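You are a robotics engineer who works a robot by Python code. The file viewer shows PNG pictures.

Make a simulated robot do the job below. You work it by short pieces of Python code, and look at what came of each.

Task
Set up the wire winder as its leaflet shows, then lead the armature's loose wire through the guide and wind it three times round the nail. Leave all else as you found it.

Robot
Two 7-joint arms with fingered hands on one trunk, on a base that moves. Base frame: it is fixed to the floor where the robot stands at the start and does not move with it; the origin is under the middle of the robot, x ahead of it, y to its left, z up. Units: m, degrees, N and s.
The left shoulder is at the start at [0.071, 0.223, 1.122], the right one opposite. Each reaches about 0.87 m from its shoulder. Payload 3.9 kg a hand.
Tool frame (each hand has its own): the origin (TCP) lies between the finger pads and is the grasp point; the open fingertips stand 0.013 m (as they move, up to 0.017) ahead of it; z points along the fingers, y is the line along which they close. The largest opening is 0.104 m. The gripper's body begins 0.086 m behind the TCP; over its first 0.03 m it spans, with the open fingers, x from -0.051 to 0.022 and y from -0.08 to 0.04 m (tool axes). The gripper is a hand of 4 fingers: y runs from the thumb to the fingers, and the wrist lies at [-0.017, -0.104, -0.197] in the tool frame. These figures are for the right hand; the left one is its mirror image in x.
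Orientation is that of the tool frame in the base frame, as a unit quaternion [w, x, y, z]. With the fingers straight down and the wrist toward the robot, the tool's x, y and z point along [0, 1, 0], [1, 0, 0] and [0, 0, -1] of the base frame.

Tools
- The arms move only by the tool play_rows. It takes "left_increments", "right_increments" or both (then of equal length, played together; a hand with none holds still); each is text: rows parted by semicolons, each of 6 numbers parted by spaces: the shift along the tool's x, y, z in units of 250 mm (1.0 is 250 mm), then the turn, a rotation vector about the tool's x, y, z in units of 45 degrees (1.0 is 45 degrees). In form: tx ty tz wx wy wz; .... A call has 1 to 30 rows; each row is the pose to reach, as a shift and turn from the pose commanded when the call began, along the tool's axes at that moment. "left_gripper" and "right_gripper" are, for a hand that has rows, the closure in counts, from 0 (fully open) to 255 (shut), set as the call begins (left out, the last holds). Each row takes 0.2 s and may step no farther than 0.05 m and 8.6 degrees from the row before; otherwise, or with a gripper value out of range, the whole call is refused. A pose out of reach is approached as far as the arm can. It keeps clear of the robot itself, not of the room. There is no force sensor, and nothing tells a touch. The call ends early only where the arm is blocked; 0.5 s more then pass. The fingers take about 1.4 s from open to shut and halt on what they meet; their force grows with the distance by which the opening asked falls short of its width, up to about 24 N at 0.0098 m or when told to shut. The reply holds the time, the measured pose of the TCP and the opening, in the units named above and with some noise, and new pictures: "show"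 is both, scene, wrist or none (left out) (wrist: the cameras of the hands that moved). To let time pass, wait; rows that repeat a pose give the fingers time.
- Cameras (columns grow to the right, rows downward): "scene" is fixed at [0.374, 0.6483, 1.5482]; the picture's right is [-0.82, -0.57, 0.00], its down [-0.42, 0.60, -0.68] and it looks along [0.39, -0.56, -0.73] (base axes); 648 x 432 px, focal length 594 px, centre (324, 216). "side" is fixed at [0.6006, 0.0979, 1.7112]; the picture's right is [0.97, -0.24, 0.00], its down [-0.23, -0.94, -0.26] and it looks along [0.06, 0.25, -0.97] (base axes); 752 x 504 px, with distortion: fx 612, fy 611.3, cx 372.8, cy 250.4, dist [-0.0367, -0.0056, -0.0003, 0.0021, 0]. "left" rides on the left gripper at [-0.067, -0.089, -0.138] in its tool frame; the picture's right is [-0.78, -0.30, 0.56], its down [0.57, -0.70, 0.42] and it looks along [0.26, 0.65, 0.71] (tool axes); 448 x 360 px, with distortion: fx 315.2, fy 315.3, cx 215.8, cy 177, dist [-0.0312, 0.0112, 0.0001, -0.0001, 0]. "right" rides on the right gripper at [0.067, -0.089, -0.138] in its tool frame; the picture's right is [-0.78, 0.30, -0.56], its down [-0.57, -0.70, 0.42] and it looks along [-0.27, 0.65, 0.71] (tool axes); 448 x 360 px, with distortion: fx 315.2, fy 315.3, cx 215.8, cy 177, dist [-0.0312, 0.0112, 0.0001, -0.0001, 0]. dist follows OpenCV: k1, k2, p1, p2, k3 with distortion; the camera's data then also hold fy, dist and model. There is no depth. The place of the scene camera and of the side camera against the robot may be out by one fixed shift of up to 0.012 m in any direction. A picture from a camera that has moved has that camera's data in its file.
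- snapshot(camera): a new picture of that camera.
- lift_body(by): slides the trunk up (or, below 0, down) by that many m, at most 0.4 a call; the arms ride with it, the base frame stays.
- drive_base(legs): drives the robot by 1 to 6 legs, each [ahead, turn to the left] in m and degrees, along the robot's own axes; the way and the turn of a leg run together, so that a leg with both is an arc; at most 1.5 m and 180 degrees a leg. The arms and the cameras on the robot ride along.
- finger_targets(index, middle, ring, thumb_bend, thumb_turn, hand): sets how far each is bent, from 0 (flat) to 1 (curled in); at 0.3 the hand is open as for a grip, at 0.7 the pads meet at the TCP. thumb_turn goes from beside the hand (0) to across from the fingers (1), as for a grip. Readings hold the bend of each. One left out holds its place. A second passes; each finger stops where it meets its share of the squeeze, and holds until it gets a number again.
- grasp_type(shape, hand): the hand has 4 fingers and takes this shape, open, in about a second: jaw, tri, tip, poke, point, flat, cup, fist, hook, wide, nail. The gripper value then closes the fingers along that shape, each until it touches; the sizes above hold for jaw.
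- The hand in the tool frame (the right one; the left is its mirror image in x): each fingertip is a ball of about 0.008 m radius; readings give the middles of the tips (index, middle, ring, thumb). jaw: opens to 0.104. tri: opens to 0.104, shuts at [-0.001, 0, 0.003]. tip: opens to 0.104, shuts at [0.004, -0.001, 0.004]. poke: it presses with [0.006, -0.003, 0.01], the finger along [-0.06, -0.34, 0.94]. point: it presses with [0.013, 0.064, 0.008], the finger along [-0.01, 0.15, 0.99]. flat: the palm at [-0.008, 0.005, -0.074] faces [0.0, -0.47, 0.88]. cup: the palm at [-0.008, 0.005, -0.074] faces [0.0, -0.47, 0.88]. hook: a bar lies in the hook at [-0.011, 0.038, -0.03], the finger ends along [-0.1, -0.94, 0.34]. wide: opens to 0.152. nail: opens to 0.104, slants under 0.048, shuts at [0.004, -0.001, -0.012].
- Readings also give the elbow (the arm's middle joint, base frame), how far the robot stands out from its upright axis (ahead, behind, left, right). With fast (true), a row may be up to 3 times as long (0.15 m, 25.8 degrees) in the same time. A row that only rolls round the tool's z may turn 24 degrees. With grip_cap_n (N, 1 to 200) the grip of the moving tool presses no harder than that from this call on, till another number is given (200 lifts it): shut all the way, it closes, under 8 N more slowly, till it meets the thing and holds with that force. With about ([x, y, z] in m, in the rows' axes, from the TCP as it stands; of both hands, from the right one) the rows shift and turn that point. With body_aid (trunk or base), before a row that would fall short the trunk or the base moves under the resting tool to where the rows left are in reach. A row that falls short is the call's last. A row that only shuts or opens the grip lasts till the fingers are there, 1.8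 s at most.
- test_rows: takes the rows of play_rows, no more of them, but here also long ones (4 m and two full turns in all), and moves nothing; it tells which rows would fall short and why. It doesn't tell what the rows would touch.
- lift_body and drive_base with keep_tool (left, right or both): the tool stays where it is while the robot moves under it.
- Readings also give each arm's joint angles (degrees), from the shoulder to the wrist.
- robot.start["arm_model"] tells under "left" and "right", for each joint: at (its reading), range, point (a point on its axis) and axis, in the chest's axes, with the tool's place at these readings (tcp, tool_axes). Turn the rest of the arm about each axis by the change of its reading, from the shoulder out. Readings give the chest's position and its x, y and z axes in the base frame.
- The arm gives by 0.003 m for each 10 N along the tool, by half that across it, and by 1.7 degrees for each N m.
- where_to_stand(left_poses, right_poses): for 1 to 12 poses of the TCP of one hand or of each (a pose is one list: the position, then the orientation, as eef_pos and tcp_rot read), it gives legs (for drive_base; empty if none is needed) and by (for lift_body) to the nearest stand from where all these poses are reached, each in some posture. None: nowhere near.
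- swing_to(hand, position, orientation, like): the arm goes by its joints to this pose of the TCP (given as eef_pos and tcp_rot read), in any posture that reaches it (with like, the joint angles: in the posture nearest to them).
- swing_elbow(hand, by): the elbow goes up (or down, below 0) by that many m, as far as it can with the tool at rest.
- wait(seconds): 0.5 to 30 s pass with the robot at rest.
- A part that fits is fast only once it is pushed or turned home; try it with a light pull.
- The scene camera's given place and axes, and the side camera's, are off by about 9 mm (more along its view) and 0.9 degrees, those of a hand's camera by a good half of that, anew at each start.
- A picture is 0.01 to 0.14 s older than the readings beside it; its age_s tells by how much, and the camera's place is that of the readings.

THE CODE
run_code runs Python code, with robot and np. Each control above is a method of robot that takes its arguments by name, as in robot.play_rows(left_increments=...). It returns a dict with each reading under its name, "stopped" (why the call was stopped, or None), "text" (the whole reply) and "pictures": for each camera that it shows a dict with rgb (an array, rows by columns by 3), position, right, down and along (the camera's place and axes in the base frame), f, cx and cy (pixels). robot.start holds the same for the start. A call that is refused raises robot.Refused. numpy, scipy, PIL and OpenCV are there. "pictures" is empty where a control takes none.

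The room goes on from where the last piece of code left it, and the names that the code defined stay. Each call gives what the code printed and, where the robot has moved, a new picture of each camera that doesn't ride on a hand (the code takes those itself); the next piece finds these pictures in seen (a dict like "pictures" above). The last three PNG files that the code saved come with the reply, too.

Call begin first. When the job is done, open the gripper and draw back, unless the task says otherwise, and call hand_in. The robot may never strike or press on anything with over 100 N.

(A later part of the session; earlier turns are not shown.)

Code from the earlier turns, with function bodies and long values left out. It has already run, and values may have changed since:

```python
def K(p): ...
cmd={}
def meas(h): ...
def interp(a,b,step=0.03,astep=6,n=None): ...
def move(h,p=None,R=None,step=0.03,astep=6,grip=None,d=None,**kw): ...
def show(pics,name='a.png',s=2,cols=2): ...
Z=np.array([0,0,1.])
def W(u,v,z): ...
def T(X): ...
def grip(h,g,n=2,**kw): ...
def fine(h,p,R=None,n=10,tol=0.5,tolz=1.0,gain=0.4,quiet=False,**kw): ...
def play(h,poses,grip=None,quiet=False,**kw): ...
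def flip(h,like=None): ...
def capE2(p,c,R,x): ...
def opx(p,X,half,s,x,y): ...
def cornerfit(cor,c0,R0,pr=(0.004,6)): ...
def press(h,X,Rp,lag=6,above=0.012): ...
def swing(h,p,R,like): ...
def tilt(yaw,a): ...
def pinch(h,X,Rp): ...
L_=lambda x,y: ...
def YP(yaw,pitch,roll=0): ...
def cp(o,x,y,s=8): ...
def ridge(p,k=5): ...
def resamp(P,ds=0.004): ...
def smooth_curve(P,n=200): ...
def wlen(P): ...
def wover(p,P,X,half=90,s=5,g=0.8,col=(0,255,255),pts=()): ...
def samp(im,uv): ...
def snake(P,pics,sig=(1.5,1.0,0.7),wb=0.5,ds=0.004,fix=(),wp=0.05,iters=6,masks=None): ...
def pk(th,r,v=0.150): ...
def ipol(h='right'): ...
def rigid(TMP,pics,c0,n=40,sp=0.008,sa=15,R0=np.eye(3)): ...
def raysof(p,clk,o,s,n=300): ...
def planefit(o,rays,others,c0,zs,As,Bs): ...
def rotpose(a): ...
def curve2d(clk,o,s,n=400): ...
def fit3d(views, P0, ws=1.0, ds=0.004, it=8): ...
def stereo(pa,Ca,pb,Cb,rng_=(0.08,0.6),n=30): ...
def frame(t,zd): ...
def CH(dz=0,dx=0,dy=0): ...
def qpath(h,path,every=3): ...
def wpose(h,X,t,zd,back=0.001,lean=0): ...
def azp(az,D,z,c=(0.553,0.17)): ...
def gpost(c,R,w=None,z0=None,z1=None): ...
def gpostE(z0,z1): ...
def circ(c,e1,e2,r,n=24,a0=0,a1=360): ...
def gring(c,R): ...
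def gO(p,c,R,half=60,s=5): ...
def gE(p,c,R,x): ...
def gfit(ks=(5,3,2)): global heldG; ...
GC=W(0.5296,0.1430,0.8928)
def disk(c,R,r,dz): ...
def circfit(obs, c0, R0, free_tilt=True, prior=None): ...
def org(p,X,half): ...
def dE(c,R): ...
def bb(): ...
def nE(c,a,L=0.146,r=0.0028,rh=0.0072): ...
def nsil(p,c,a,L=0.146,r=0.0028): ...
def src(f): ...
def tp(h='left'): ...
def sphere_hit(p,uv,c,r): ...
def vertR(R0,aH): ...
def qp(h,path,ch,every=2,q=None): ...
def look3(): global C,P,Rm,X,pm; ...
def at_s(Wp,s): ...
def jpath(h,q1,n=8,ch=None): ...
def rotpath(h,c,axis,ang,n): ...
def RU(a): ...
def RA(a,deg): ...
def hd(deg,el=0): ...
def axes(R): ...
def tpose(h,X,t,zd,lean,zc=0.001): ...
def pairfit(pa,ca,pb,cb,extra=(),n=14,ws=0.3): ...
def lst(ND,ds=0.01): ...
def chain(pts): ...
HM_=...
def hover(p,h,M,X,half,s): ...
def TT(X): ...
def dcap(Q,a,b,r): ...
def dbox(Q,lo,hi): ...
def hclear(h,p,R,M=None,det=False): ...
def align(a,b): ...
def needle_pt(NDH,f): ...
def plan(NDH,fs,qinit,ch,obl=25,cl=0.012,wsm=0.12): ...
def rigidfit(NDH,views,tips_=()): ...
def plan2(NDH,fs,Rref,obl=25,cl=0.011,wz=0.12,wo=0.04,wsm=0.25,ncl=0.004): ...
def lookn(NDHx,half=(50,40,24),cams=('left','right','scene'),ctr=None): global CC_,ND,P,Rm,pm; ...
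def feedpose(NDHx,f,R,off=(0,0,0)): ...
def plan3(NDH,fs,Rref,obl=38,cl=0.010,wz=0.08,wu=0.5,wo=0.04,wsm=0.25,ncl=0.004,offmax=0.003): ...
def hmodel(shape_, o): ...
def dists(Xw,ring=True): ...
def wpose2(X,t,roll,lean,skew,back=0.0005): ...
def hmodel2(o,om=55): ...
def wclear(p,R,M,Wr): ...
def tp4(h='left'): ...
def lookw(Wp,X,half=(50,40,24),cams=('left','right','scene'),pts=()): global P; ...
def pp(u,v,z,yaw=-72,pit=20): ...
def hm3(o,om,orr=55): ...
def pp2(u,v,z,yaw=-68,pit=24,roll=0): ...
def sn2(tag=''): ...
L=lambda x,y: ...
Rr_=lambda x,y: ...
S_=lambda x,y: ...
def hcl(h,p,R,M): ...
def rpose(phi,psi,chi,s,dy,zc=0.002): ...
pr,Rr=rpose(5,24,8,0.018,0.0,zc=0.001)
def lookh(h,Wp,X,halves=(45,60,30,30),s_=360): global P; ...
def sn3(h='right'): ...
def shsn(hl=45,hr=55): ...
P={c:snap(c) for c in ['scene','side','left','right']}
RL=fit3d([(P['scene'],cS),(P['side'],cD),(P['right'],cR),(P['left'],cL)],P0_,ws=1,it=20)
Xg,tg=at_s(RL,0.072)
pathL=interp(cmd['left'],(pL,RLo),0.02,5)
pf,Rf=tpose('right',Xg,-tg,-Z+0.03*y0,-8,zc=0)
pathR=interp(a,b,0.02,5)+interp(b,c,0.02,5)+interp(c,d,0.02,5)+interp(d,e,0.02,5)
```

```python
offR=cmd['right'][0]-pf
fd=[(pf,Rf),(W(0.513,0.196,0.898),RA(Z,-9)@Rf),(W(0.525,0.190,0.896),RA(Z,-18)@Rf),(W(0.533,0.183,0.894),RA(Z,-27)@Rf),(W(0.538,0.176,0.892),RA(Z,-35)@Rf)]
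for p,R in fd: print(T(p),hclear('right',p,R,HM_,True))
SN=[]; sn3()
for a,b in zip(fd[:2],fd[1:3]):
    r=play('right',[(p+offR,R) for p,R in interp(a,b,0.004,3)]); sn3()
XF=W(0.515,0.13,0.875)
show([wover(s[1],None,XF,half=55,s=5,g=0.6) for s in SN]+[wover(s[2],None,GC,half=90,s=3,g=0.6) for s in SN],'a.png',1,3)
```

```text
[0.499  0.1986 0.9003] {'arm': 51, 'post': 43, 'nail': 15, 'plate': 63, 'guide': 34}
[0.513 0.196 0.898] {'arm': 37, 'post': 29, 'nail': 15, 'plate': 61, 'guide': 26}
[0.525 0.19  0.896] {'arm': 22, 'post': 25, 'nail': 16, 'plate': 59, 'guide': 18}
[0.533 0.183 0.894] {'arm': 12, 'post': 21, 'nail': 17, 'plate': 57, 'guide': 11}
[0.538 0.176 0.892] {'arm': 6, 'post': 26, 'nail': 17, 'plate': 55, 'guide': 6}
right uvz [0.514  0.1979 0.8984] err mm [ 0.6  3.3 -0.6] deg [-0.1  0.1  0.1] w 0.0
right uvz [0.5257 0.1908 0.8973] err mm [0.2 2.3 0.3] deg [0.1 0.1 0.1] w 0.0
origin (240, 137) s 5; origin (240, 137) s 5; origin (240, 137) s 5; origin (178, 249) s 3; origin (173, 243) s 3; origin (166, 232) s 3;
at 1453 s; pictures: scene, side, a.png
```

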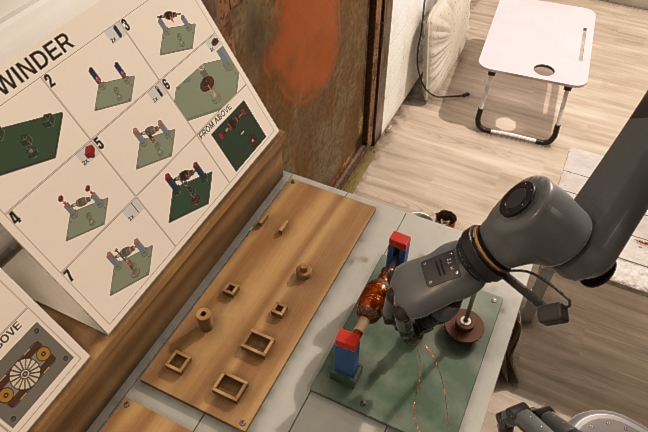

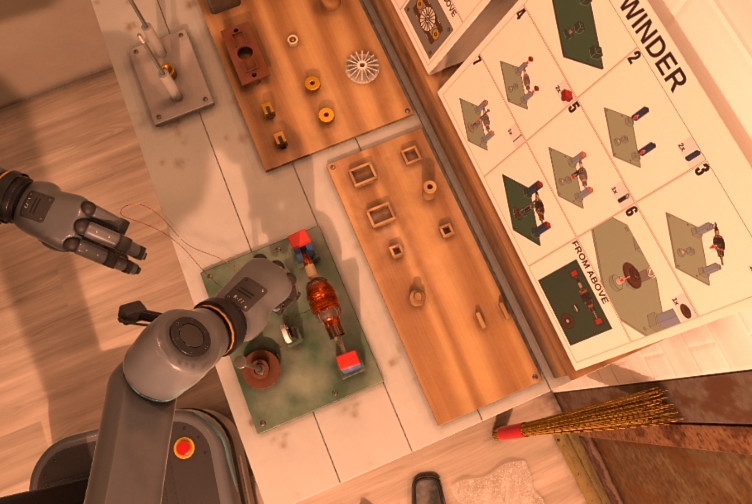

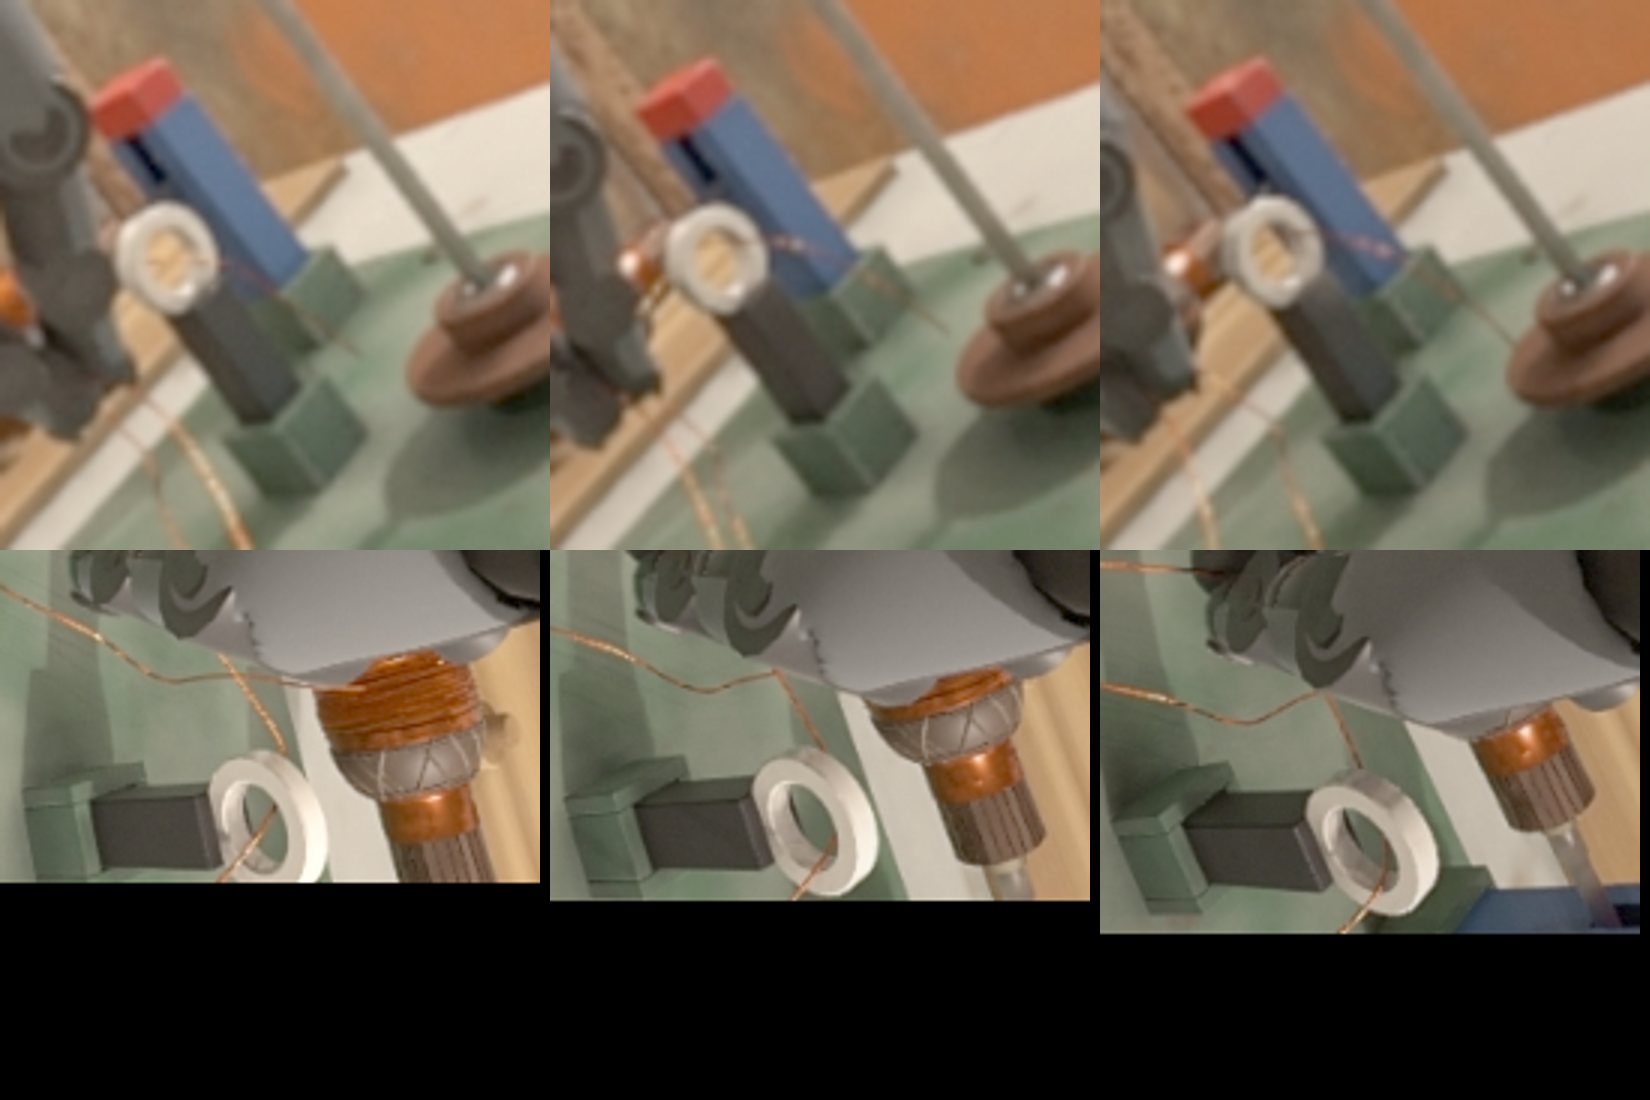

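```python
XF=W(0.512,0.115,0.865)
lookh('right',None,XF,halves=(45,70,40,36))
```

```text
origin (263, 145) s 8.0; origin (155, 317) s 5.142857142857143; origin (399, 263) s 9.0; origin (249, 322) s 10.0;
at 1453 s; pictures: a.png
```

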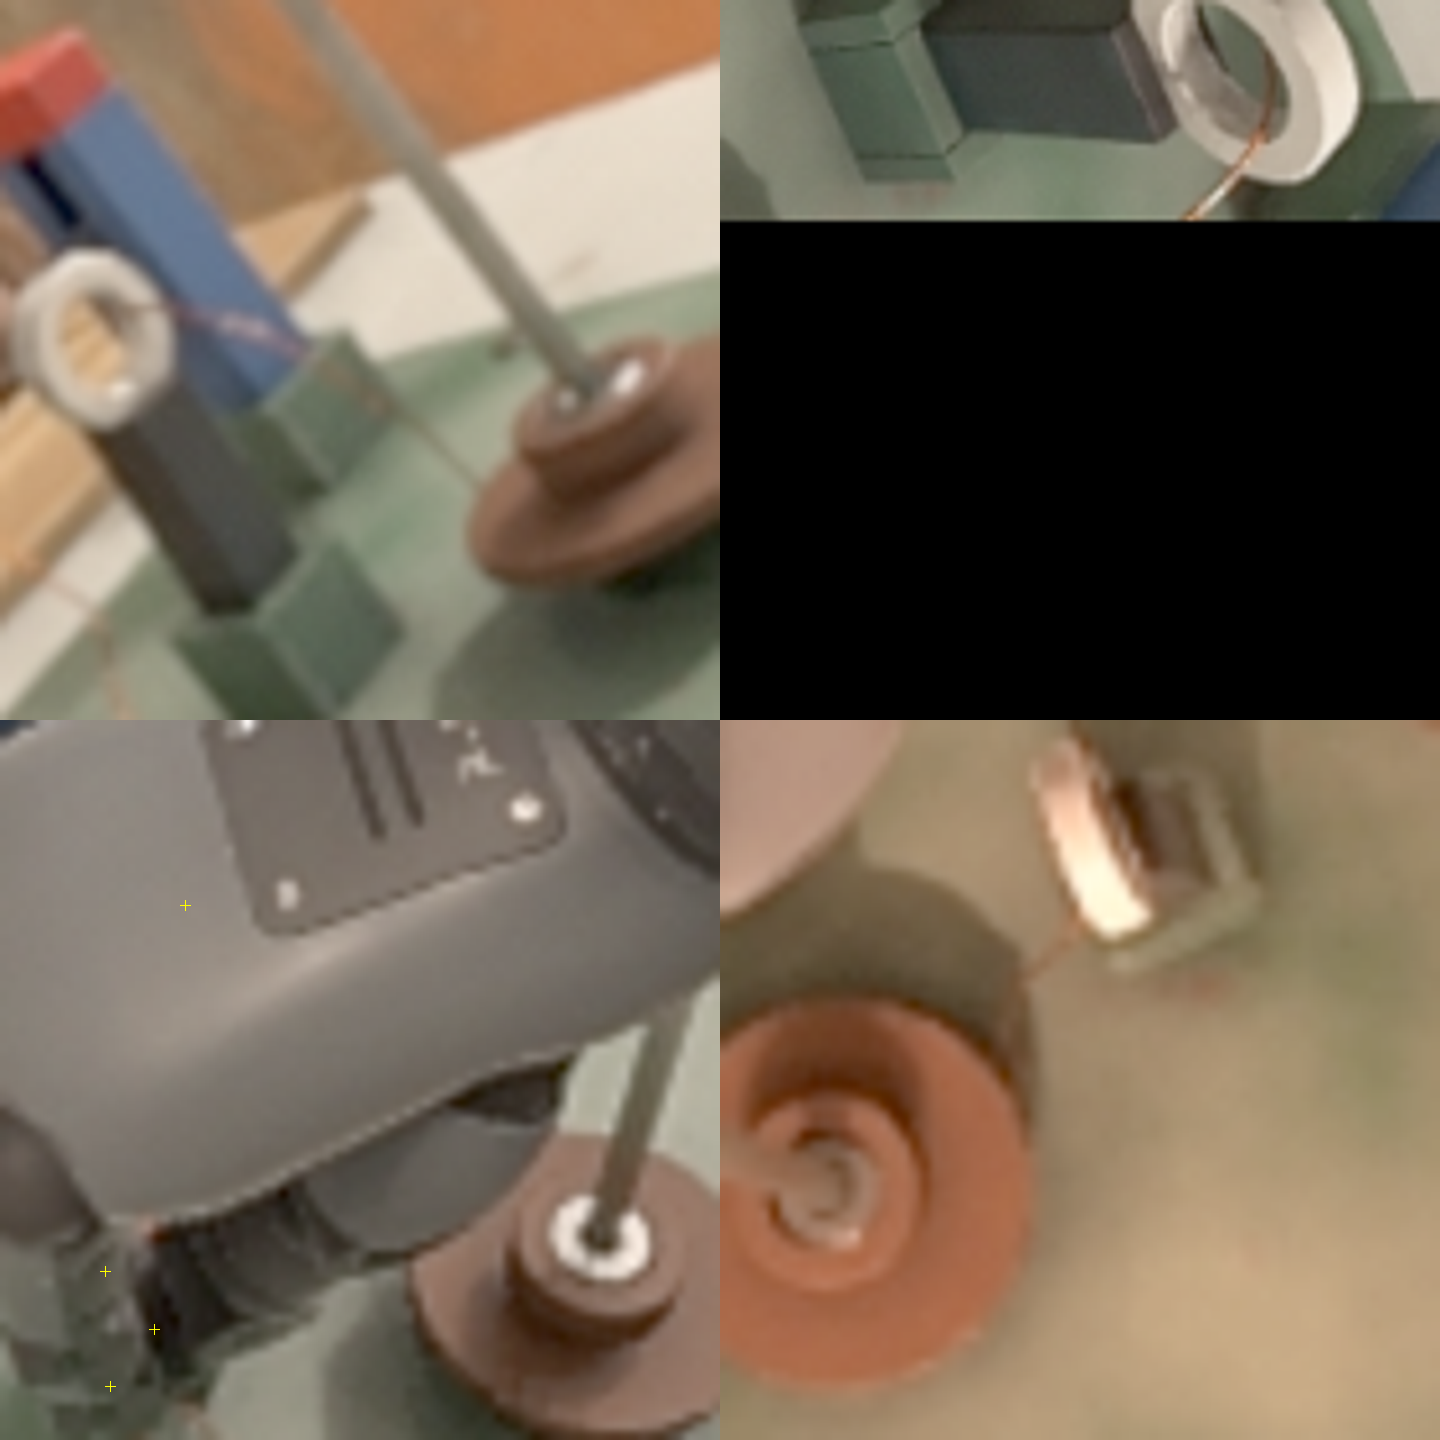

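```python
SN=[]
fd=fd[:3]+[(W(0.534,0.184,0.894),RA(Z,-26)@Rf),(W(0.539,0.177,0.893),RA(Z,-33)@Rf)]
for a,b in zip(fd[2:4],fd[3:5]):
    r=play('right',[(p+offR,R) for p,R in interp(a,b,0.004,3)]); sn3(); print(tp('right'))
lookh('right',None,XF,halves=(45,70,40,36))
```

```text
right uvz [0.5341 0.1865 0.8948] err mm [-0.3  3.9 -0.2] deg [0.2 0.3 0.2] w 0.0
[[6.3, 3.7, 4.3], [-11.2, 0.3, 2.1], [-1.0, -4.3, 3.5]]
right uvz [0.5394 0.1793 0.8945] err mm [-0.   3.8  0.5] deg [-0.1  0.2  0.2] w 0.0
[[6.3, 3.7, 4.3], [-11.2, 0.3, 2.1], [-1.0, -4.3, 3.5]]
origin (263, 145) s 8.0; origin (157, 298) s 5.142857142857143; origin (399, 263) s 9.0; origin (249, 322) s 10.0;
at 1455 s; pictures: scene, side, a.png
```

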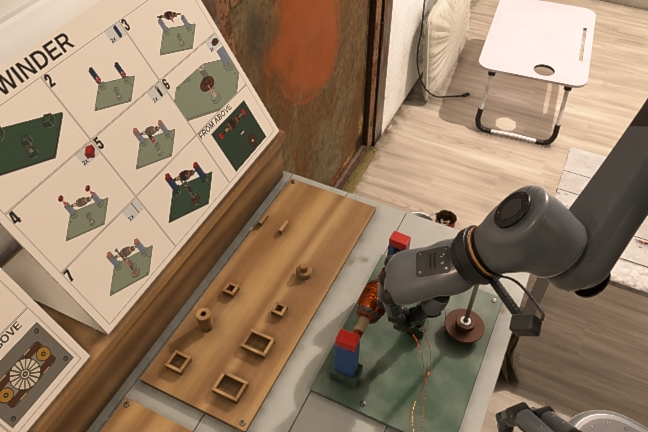

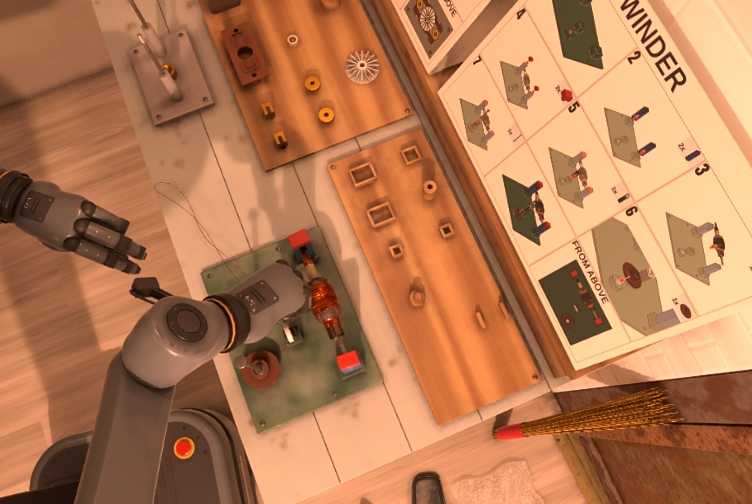

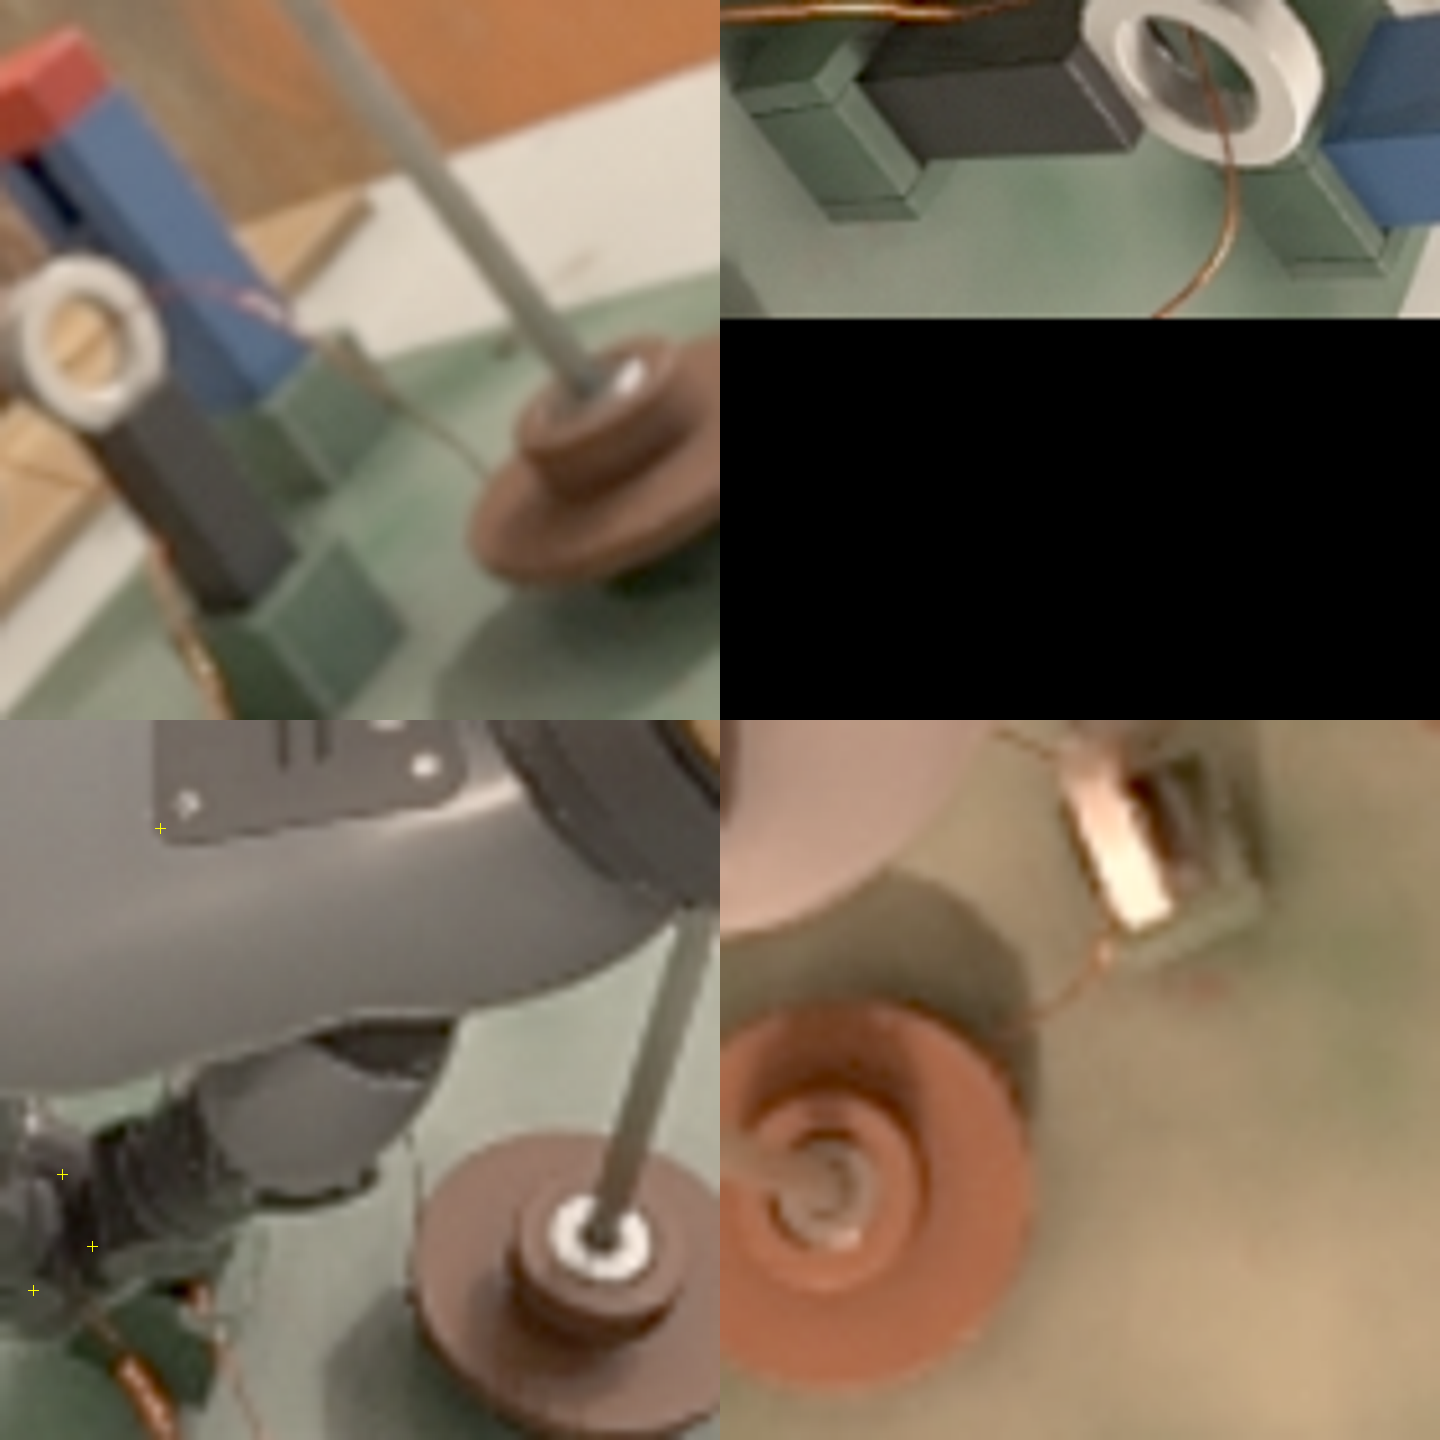

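```python
offR=cmd['right'][0]-meas('right')[0]
fe=[meas('right'),(W(0.536,0.174,0.895),RA(Z,-28)@Rf),(W(0.529,0.173,0.896),RA(Z,-17)@Rf)]
for p,R in fe: print(T(p),hclear('right',p,R,HM_,True))
SN=[]
for a,b in zip(fe[:2],fe[1:]):
    r=play('right',[(p+offR,R) for p,R in interp(a,b,0.003,3)]); sn3(); print(tp('right'))
lookh('right',None,XF,halves=(45,70,40,36))
```

```text
[0.5394 0.1793 0.8945] {'arm': 7, 'post': 22, 'nail': 20, 'plate': 57, 'guide': 10}
[0.536 0.174 0.895] {'arm': 10, 'post': 27, 'nail': 10, 'plate': 58, 'guide': 4}
[0.529 0.173 0.896] {'arm': 16, 'post': 32, 'nail': 0, 'plate': 59, 'guide': 2}
right uvz [0.5364 0.1728 0.8926] err mm [ 0.3  2.5 -1.9] deg [-0.2  0.2  0. ] w 0.0
[[6.3, 3.7, 4.3], [-11.2, 0.3, 2.1], [-1.0, -4.3, 3.5]]
right uvz [0.5311 0.1714 0.8954] err mm [ 2.1  2.2 -0.1] deg [-0.1  0.1 -0.2] w 0.0
[[6.3, 3.7, 4.3], [-11.2, 0.3, 2.1], [-1.0, -4.3, 3.5]]
origin (263, 145) s 8.0; origin (136, 294) s 5.142857142857143; origin (399, 263) s 9.0; origin (249, 322) s 10.0;
at 1457 s; pictures: scene, side, a.png
```

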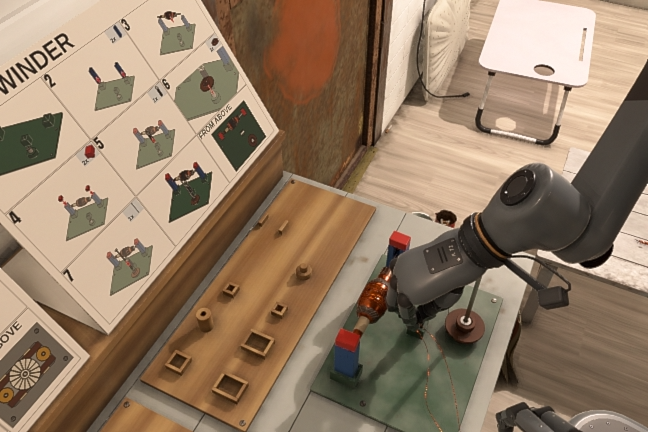

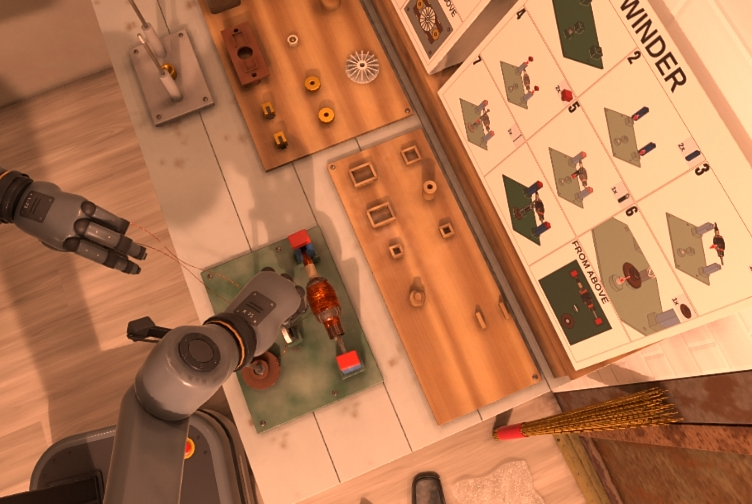

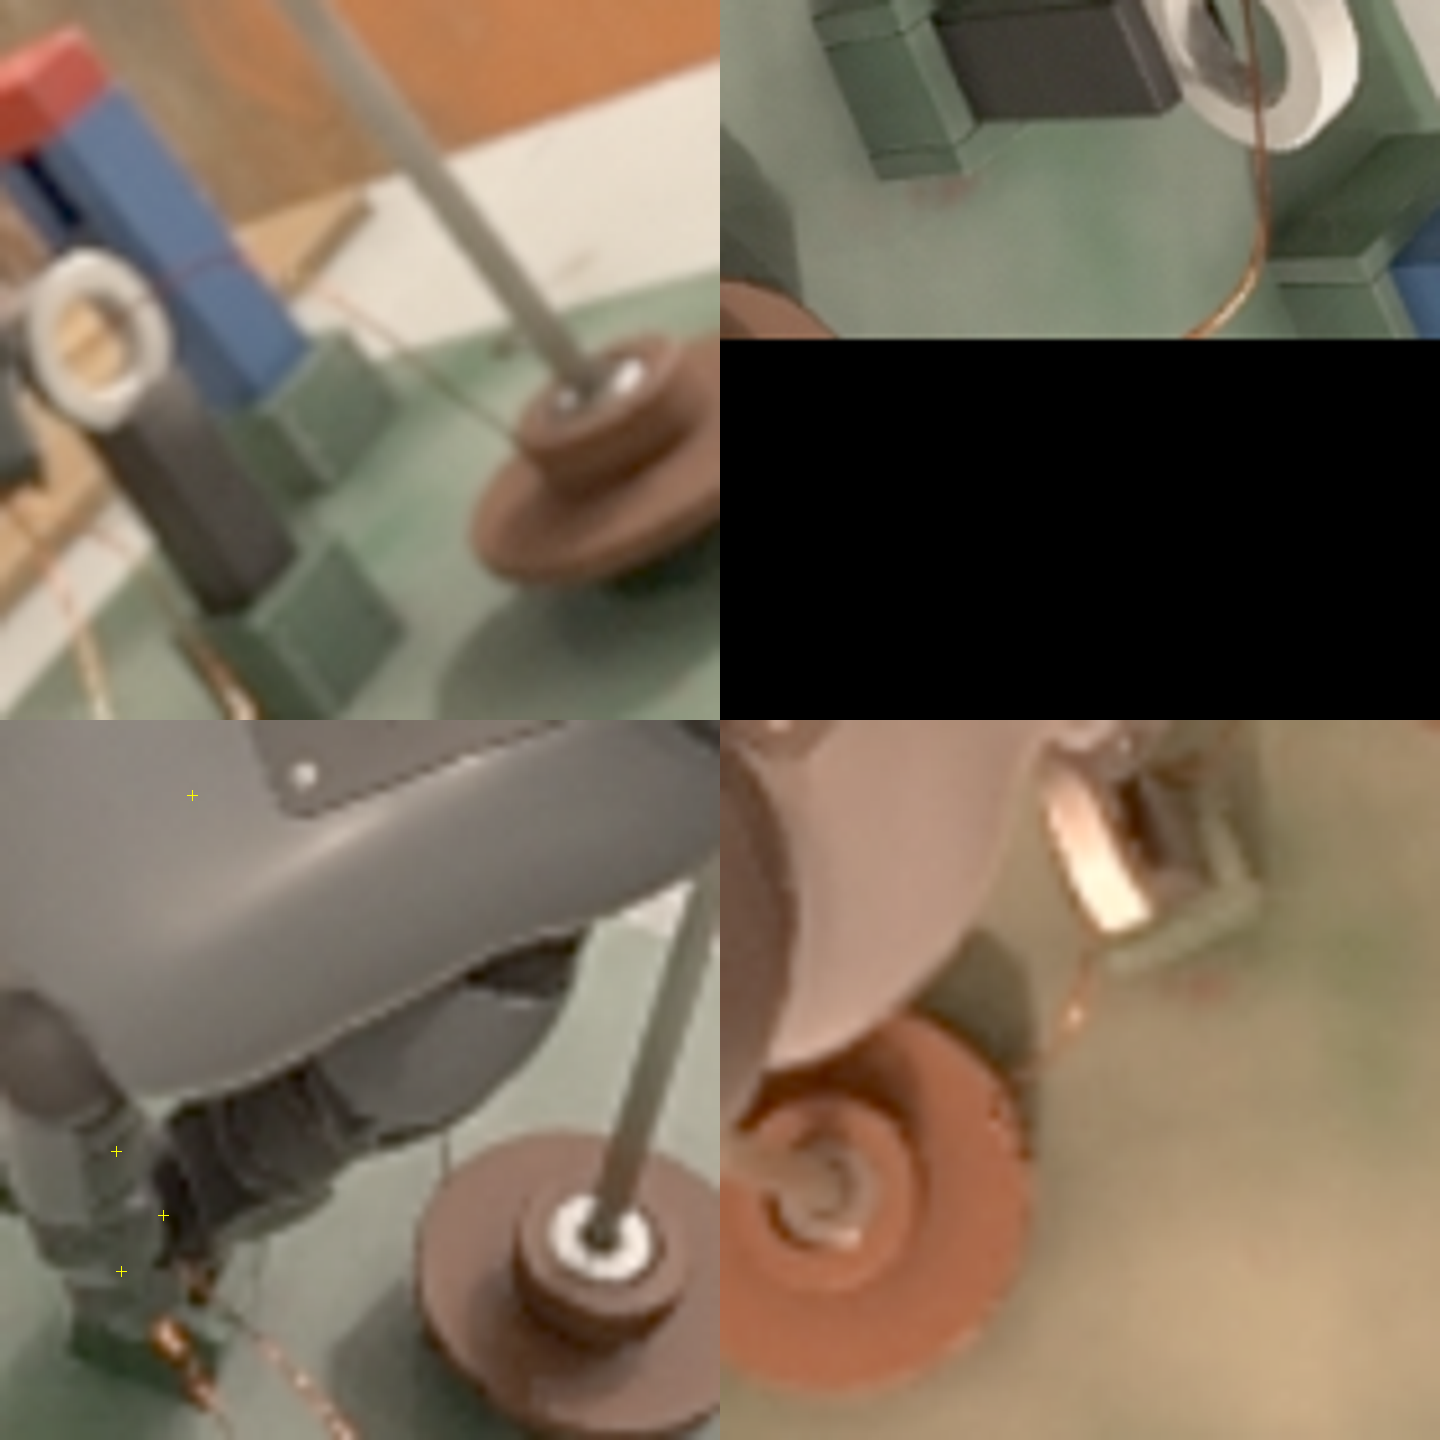

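```python
p1,R1=W(0.533,0.173,0.896),RA(Z,-25)@Rf
print(hclear('right',p1,R1,hmodel('tri',13),True))
SN=[]
r=move('right',p1+offR,R1,step=0.003,astep=3); sn3()
grip('right',238,2); print(tp('right')); sn3()
grip('right',226,2); print(tp('right')); sn3()
show([wover(s[1],None,XF,half=55,s=5,g=0.6) for s in SN]+[wover(s[2],None,s[4],half=110,s=2.5,g=0.6) for s in SN],'a.png',1,3)
```

```text
{'arm': 7, 'post': 26, 'nail': 7, 'plate': 59, 'guide': 4}
right uvz [0.5328 0.1715 0.8956] err mm [-0.2  2.2  0.1] deg [-0.1  0.4  0.2] w 0.0
[[7.6, 12.1, 3.5], [-11.1, 10.9, 2.6], [0.2, -12.6, 2.8]]
[[7.2, 12.5, 4.3], [-11.7, 13.8, 4.1], [-0.2, -14.2, 3.1]]
origin (253, 135) s 5; origin (253, 135) s 5; origin (253, 135) s 5; origin (111, 134) s 2.5; origin (111, 133) s 2.5; origin (111, 133) s 2.5;
at 1460 s; pictures: scene, side, a.png
```

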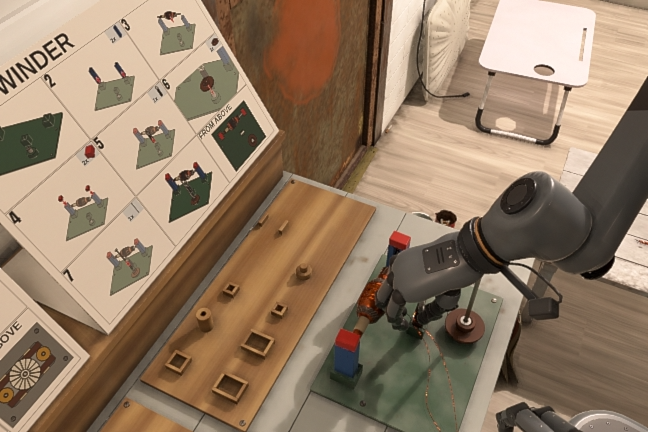

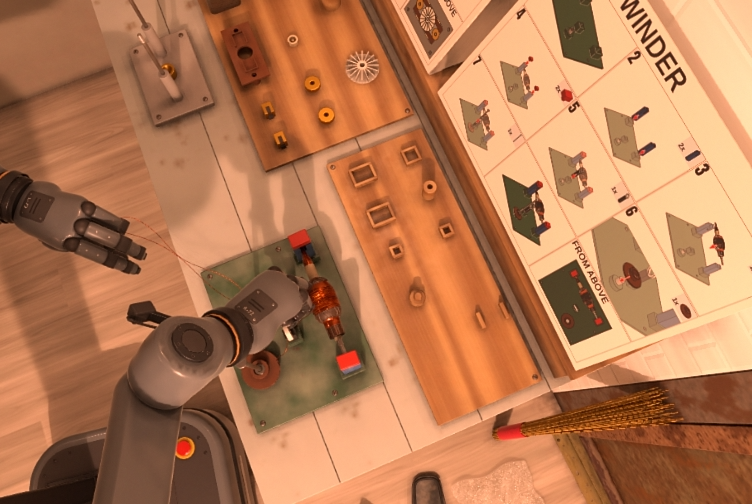

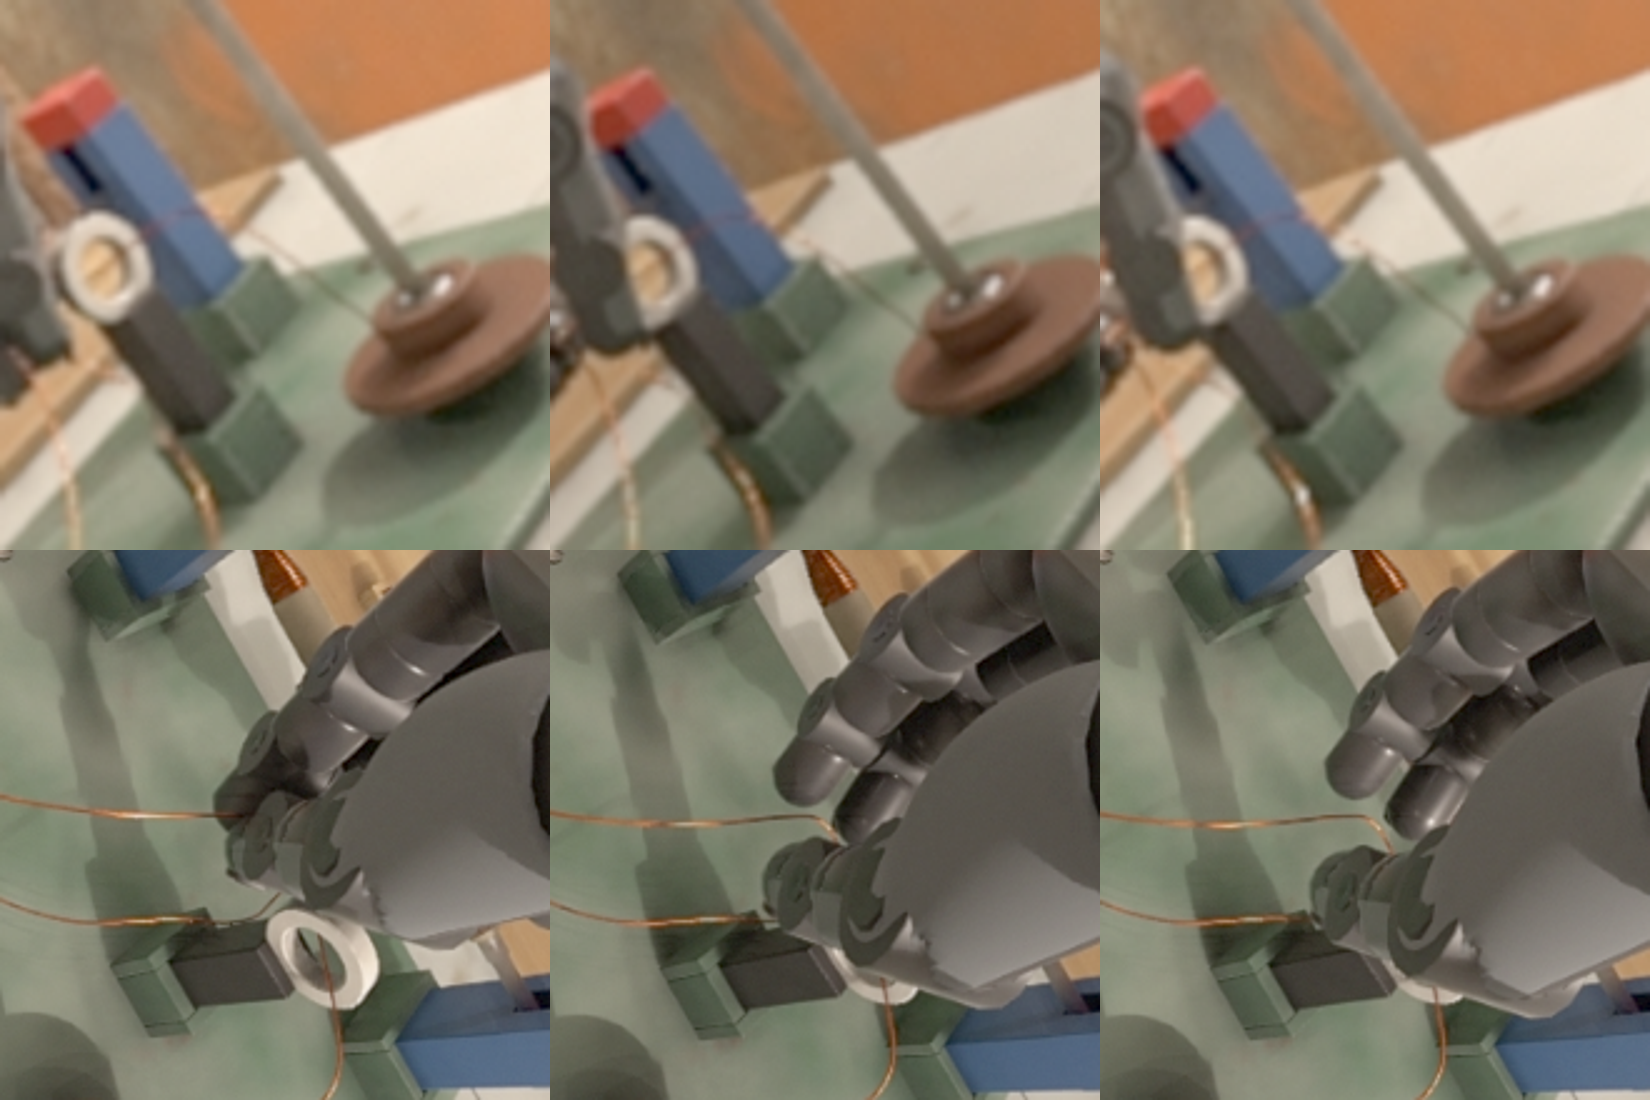

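```python
a=cmd['right']; b=(W(0.537,0.175,0.95),a[1]); c=(W(0.54,0.15,1.02),a[1]); d=(W(0.53,0.07,1.0),interp((a[0],a[1]),(a[0],Rr),n=2)[0][1]); e=(W(0.525,0.055,0.92),Rr)
pathR=interp(a,b,0.008,5)+interp(b,c,0.02,5)+interp(c,d,0.02,6)+interp(d,e,0.02,6)
print([round(hclear('right',p,R,hmodel('tri',14))*1000) for p,R in pathR])
qpath('right',pathR,4)
r=play('right',pathR)
r=move('left',W(0.42,0.22,0.95),YP(-52,38),step=0.02)
lookh('right',None,XF,halves=(55,70,40,36))
```

```text
[2, 6, 11, 18, 24, 29, 33, 39, 45, 51, 57, 52, 47, 44, 42, 41, 42, 45, 49, 46, 44, 44, 37, 31, 25, 22, 24]
0 [  63.   -6. -101.   57.   24.  -46.   75.] 0.0 0.037
4 [ 66.  -4. -98.  63.  26. -50.  74.] 0.0 0.068
8 [ 70.   3. -94.  74.  28. -56.  73.] 0.0 0.118
12 [ 67.  13. -89.  86.  29. -58.  77.] 0.0 0.149
16 [ 57.  22. -83.  93.  27. -54.  89.] 0.0 0.151
20 [ 46.  26. -77.  94.  25. -46. 100.] 0.0 0.146
24 [ 35.  24. -71.  89.  22. -37. 110.] 0.0 0.132
26 [ 29.  22. -68.  85.  21. -32. 115.] 0.0 0.127
right uvz [0.5257 0.0577 0.9197] err mm [ 0.7  2.7 -0.3] deg [ 0.2 -0.   0.3] w 0.0112
left uvz [0.4196 0.2199 0.9517] err mm [-0.4 -0.1  1.7] deg [-0.4 -0.1 -0.3] w 0.0283
origin (218, 183) s 6.545454545454546; origin (110, 219) s 5.142857142857143; origin (399, 263) s 9.0; origin (249, 322) s 10.0;
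at 1468 s; pictures: scene, side, a.png
```

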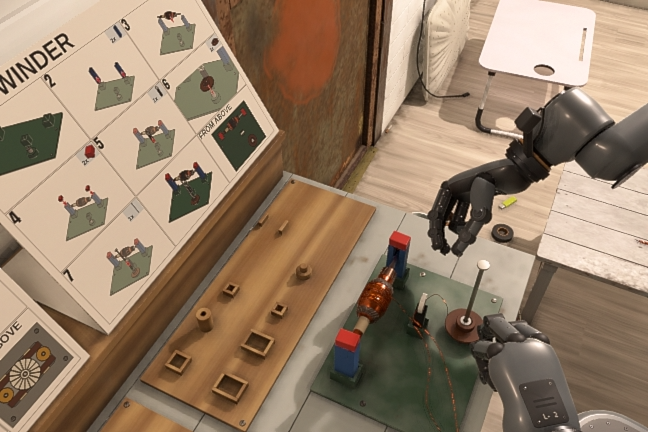

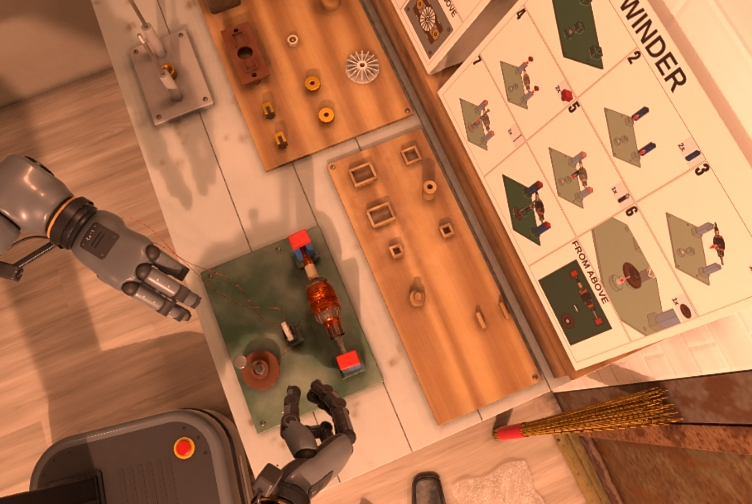

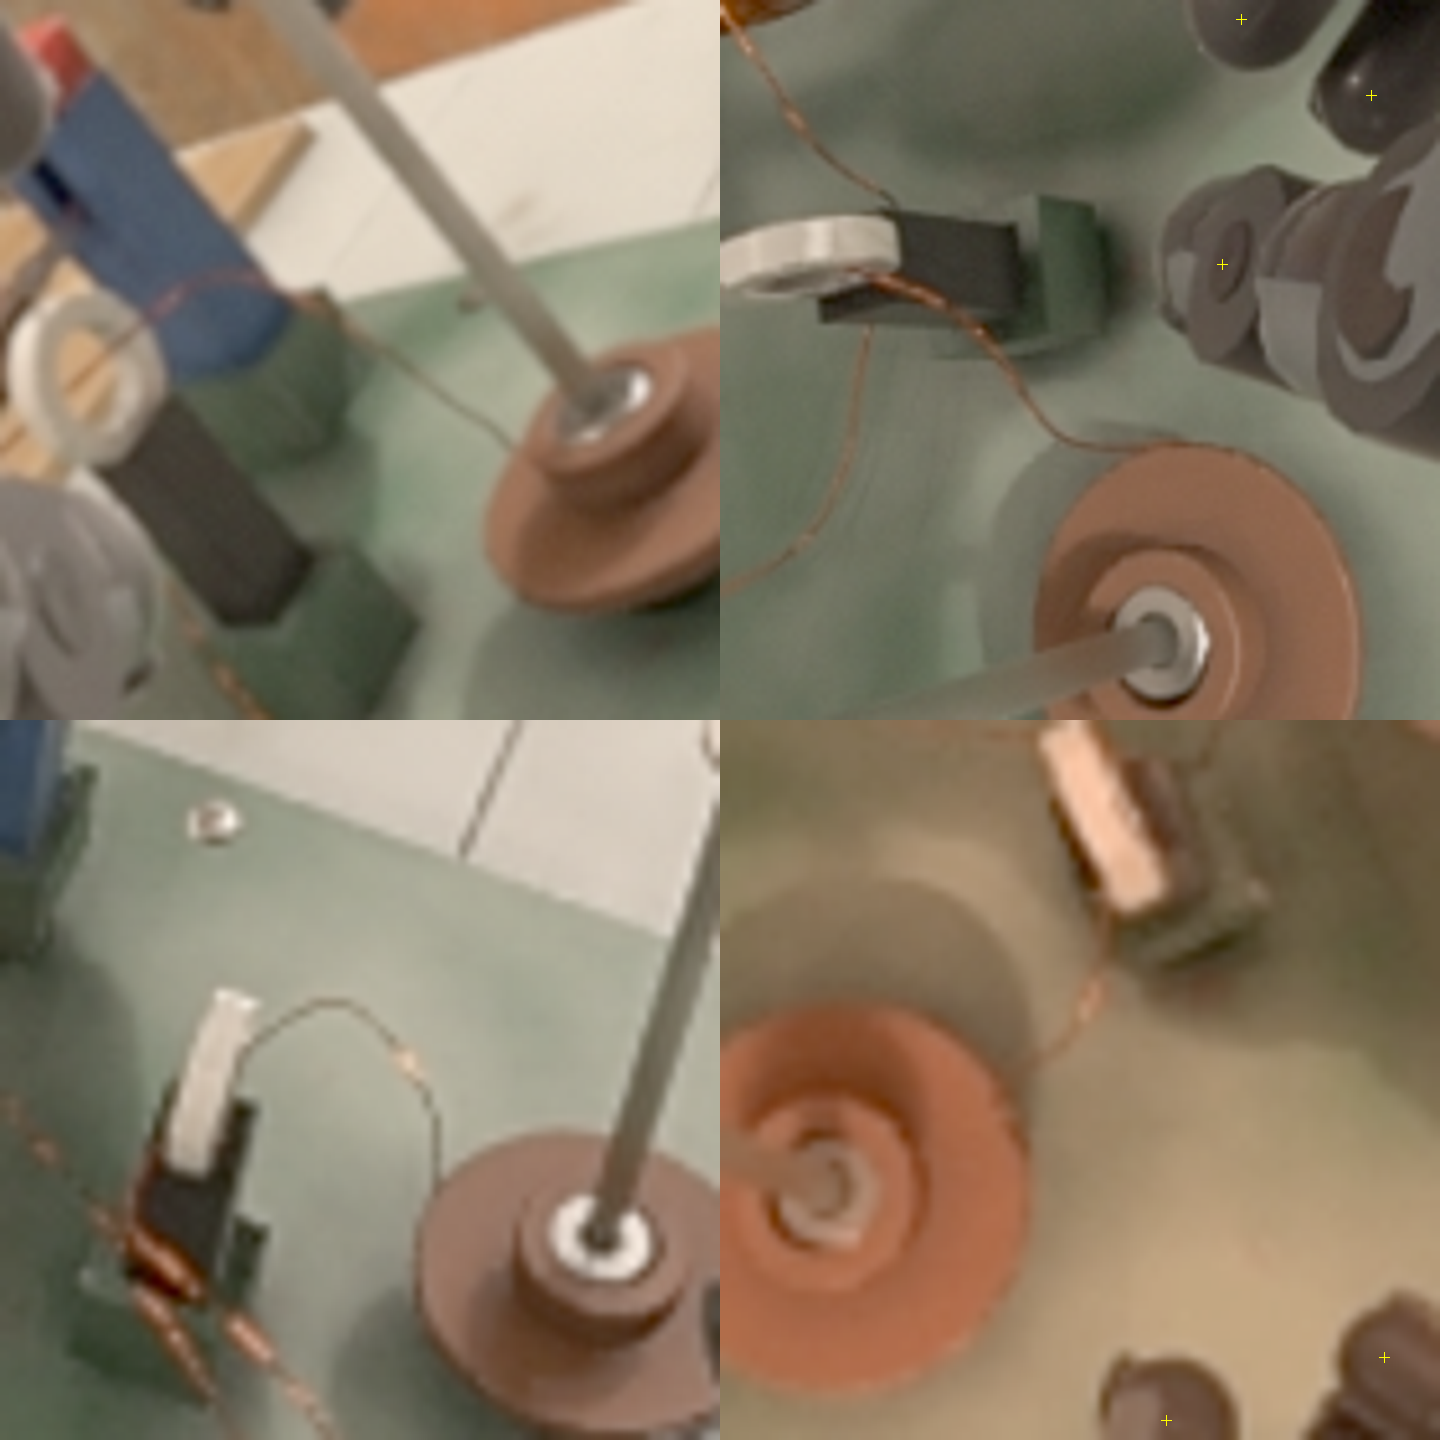

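```python
cL=curve2d([(515,450),(470,412),(410,372),(350,325),(290,293),(235,275),(185,290),(140,322),(95,360),(60,388)],(218,183),6.545)
cR=curve2d([(490,447),(420,447),(360,443),(325,420),(290,375),(255,330),(205,295),(135,270)],(110,219),5.143)
cS=curve2d([(437,465),(436,420),(425,365),(400,330),(365,295),(330,280),(285,297),(245,330)],(399,263),9)
cD=curve2d([(285,400),(310,350),(345,325),(372,280),(387,235),(388,195)],(249,322),10)
P0_=np.array([W(0.498,0.112,0.840),W(0.503,0.12,0.862),W(0.513,0.122,0.878),W(0.522,0.129,0.889),W(0.529,0.143,0.889)])
NE=fit3d([(P['left'],cL),(P['right'],cR),(P['scene'],cS),(P['side'],cD)],P0_,ws=0.3,ds=0.003,it=25)
for s in np.arange(0,wlen(NE),0.005): x,t=at_s(NE,s); print(round(s,3),T(x),T(t).round(2))
show([wover(P[c],NE,XF,half=hh,s=330/hh,g=0.6) for c,hh in zip(['left','right','scene','side'],(55,70,40,36))],'a.png',1,2)
```

```text
rms px 0.32
0.0 [0.4994 0.1124 0.8418] [-0.01 -0.16 -0.99]
0.005 [0.4995 0.1132 0.8467] [-0.01 -0.22 -0.98]
0.01 [0.4996 0.1146 0.8515] [-0.04 -0.29 -0.96]
0.015 [0.4998 0.1161 0.8563] [-0.1  -0.25 -0.96]
0.02 [0.5005 0.1171 0.8612] [-0.18 -0.14 -0.97]
0.025 [0.5017 0.1175 0.866 ] [-0.29 -0.05 -0.96]
0.03 [0.5034 0.1175 0.8707] [-0.41  0.   -0.91]
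0.035 [0.5058 0.1175 0.8751] [-0.53  0.01 -0.85]
0.04 [0.5088 0.1174 0.8791] [-0.63 -0.01 -0.77]
0.045 [0.5121 0.1176 0.8828] [-0.69 -0.08 -0.72]
0.05 [0.5156 0.1183 0.8863] [-0.71 -0.27 -0.65]
0.055 [0.5191 0.1203 0.8892] [-0.68 -0.56 -0.48]
0.06 [0.5222 0.1237 0.891 ] [-0.57 -0.78 -0.28]
0.065 [0.5247 0.1279 0.8919] [-0.44 -0.89 -0.15]
0.07 [0.5266 0.1325 0.8925] [-0.32 -0.94 -0.12]
0.075 [0.528  0.1373 0.8931] [-0.24 -0.96 -0.12]
0.08 [0.529  0.1421 0.8937] [-0.2  -0.97 -0.13]
origin (218, 183) s 6.0; origin (110, 219) s 4.714285714285714; origin (399, 263) s 8.25; origin (249, 322) s 9.166666666666666;
at 1468 s; pictures: a.png
```

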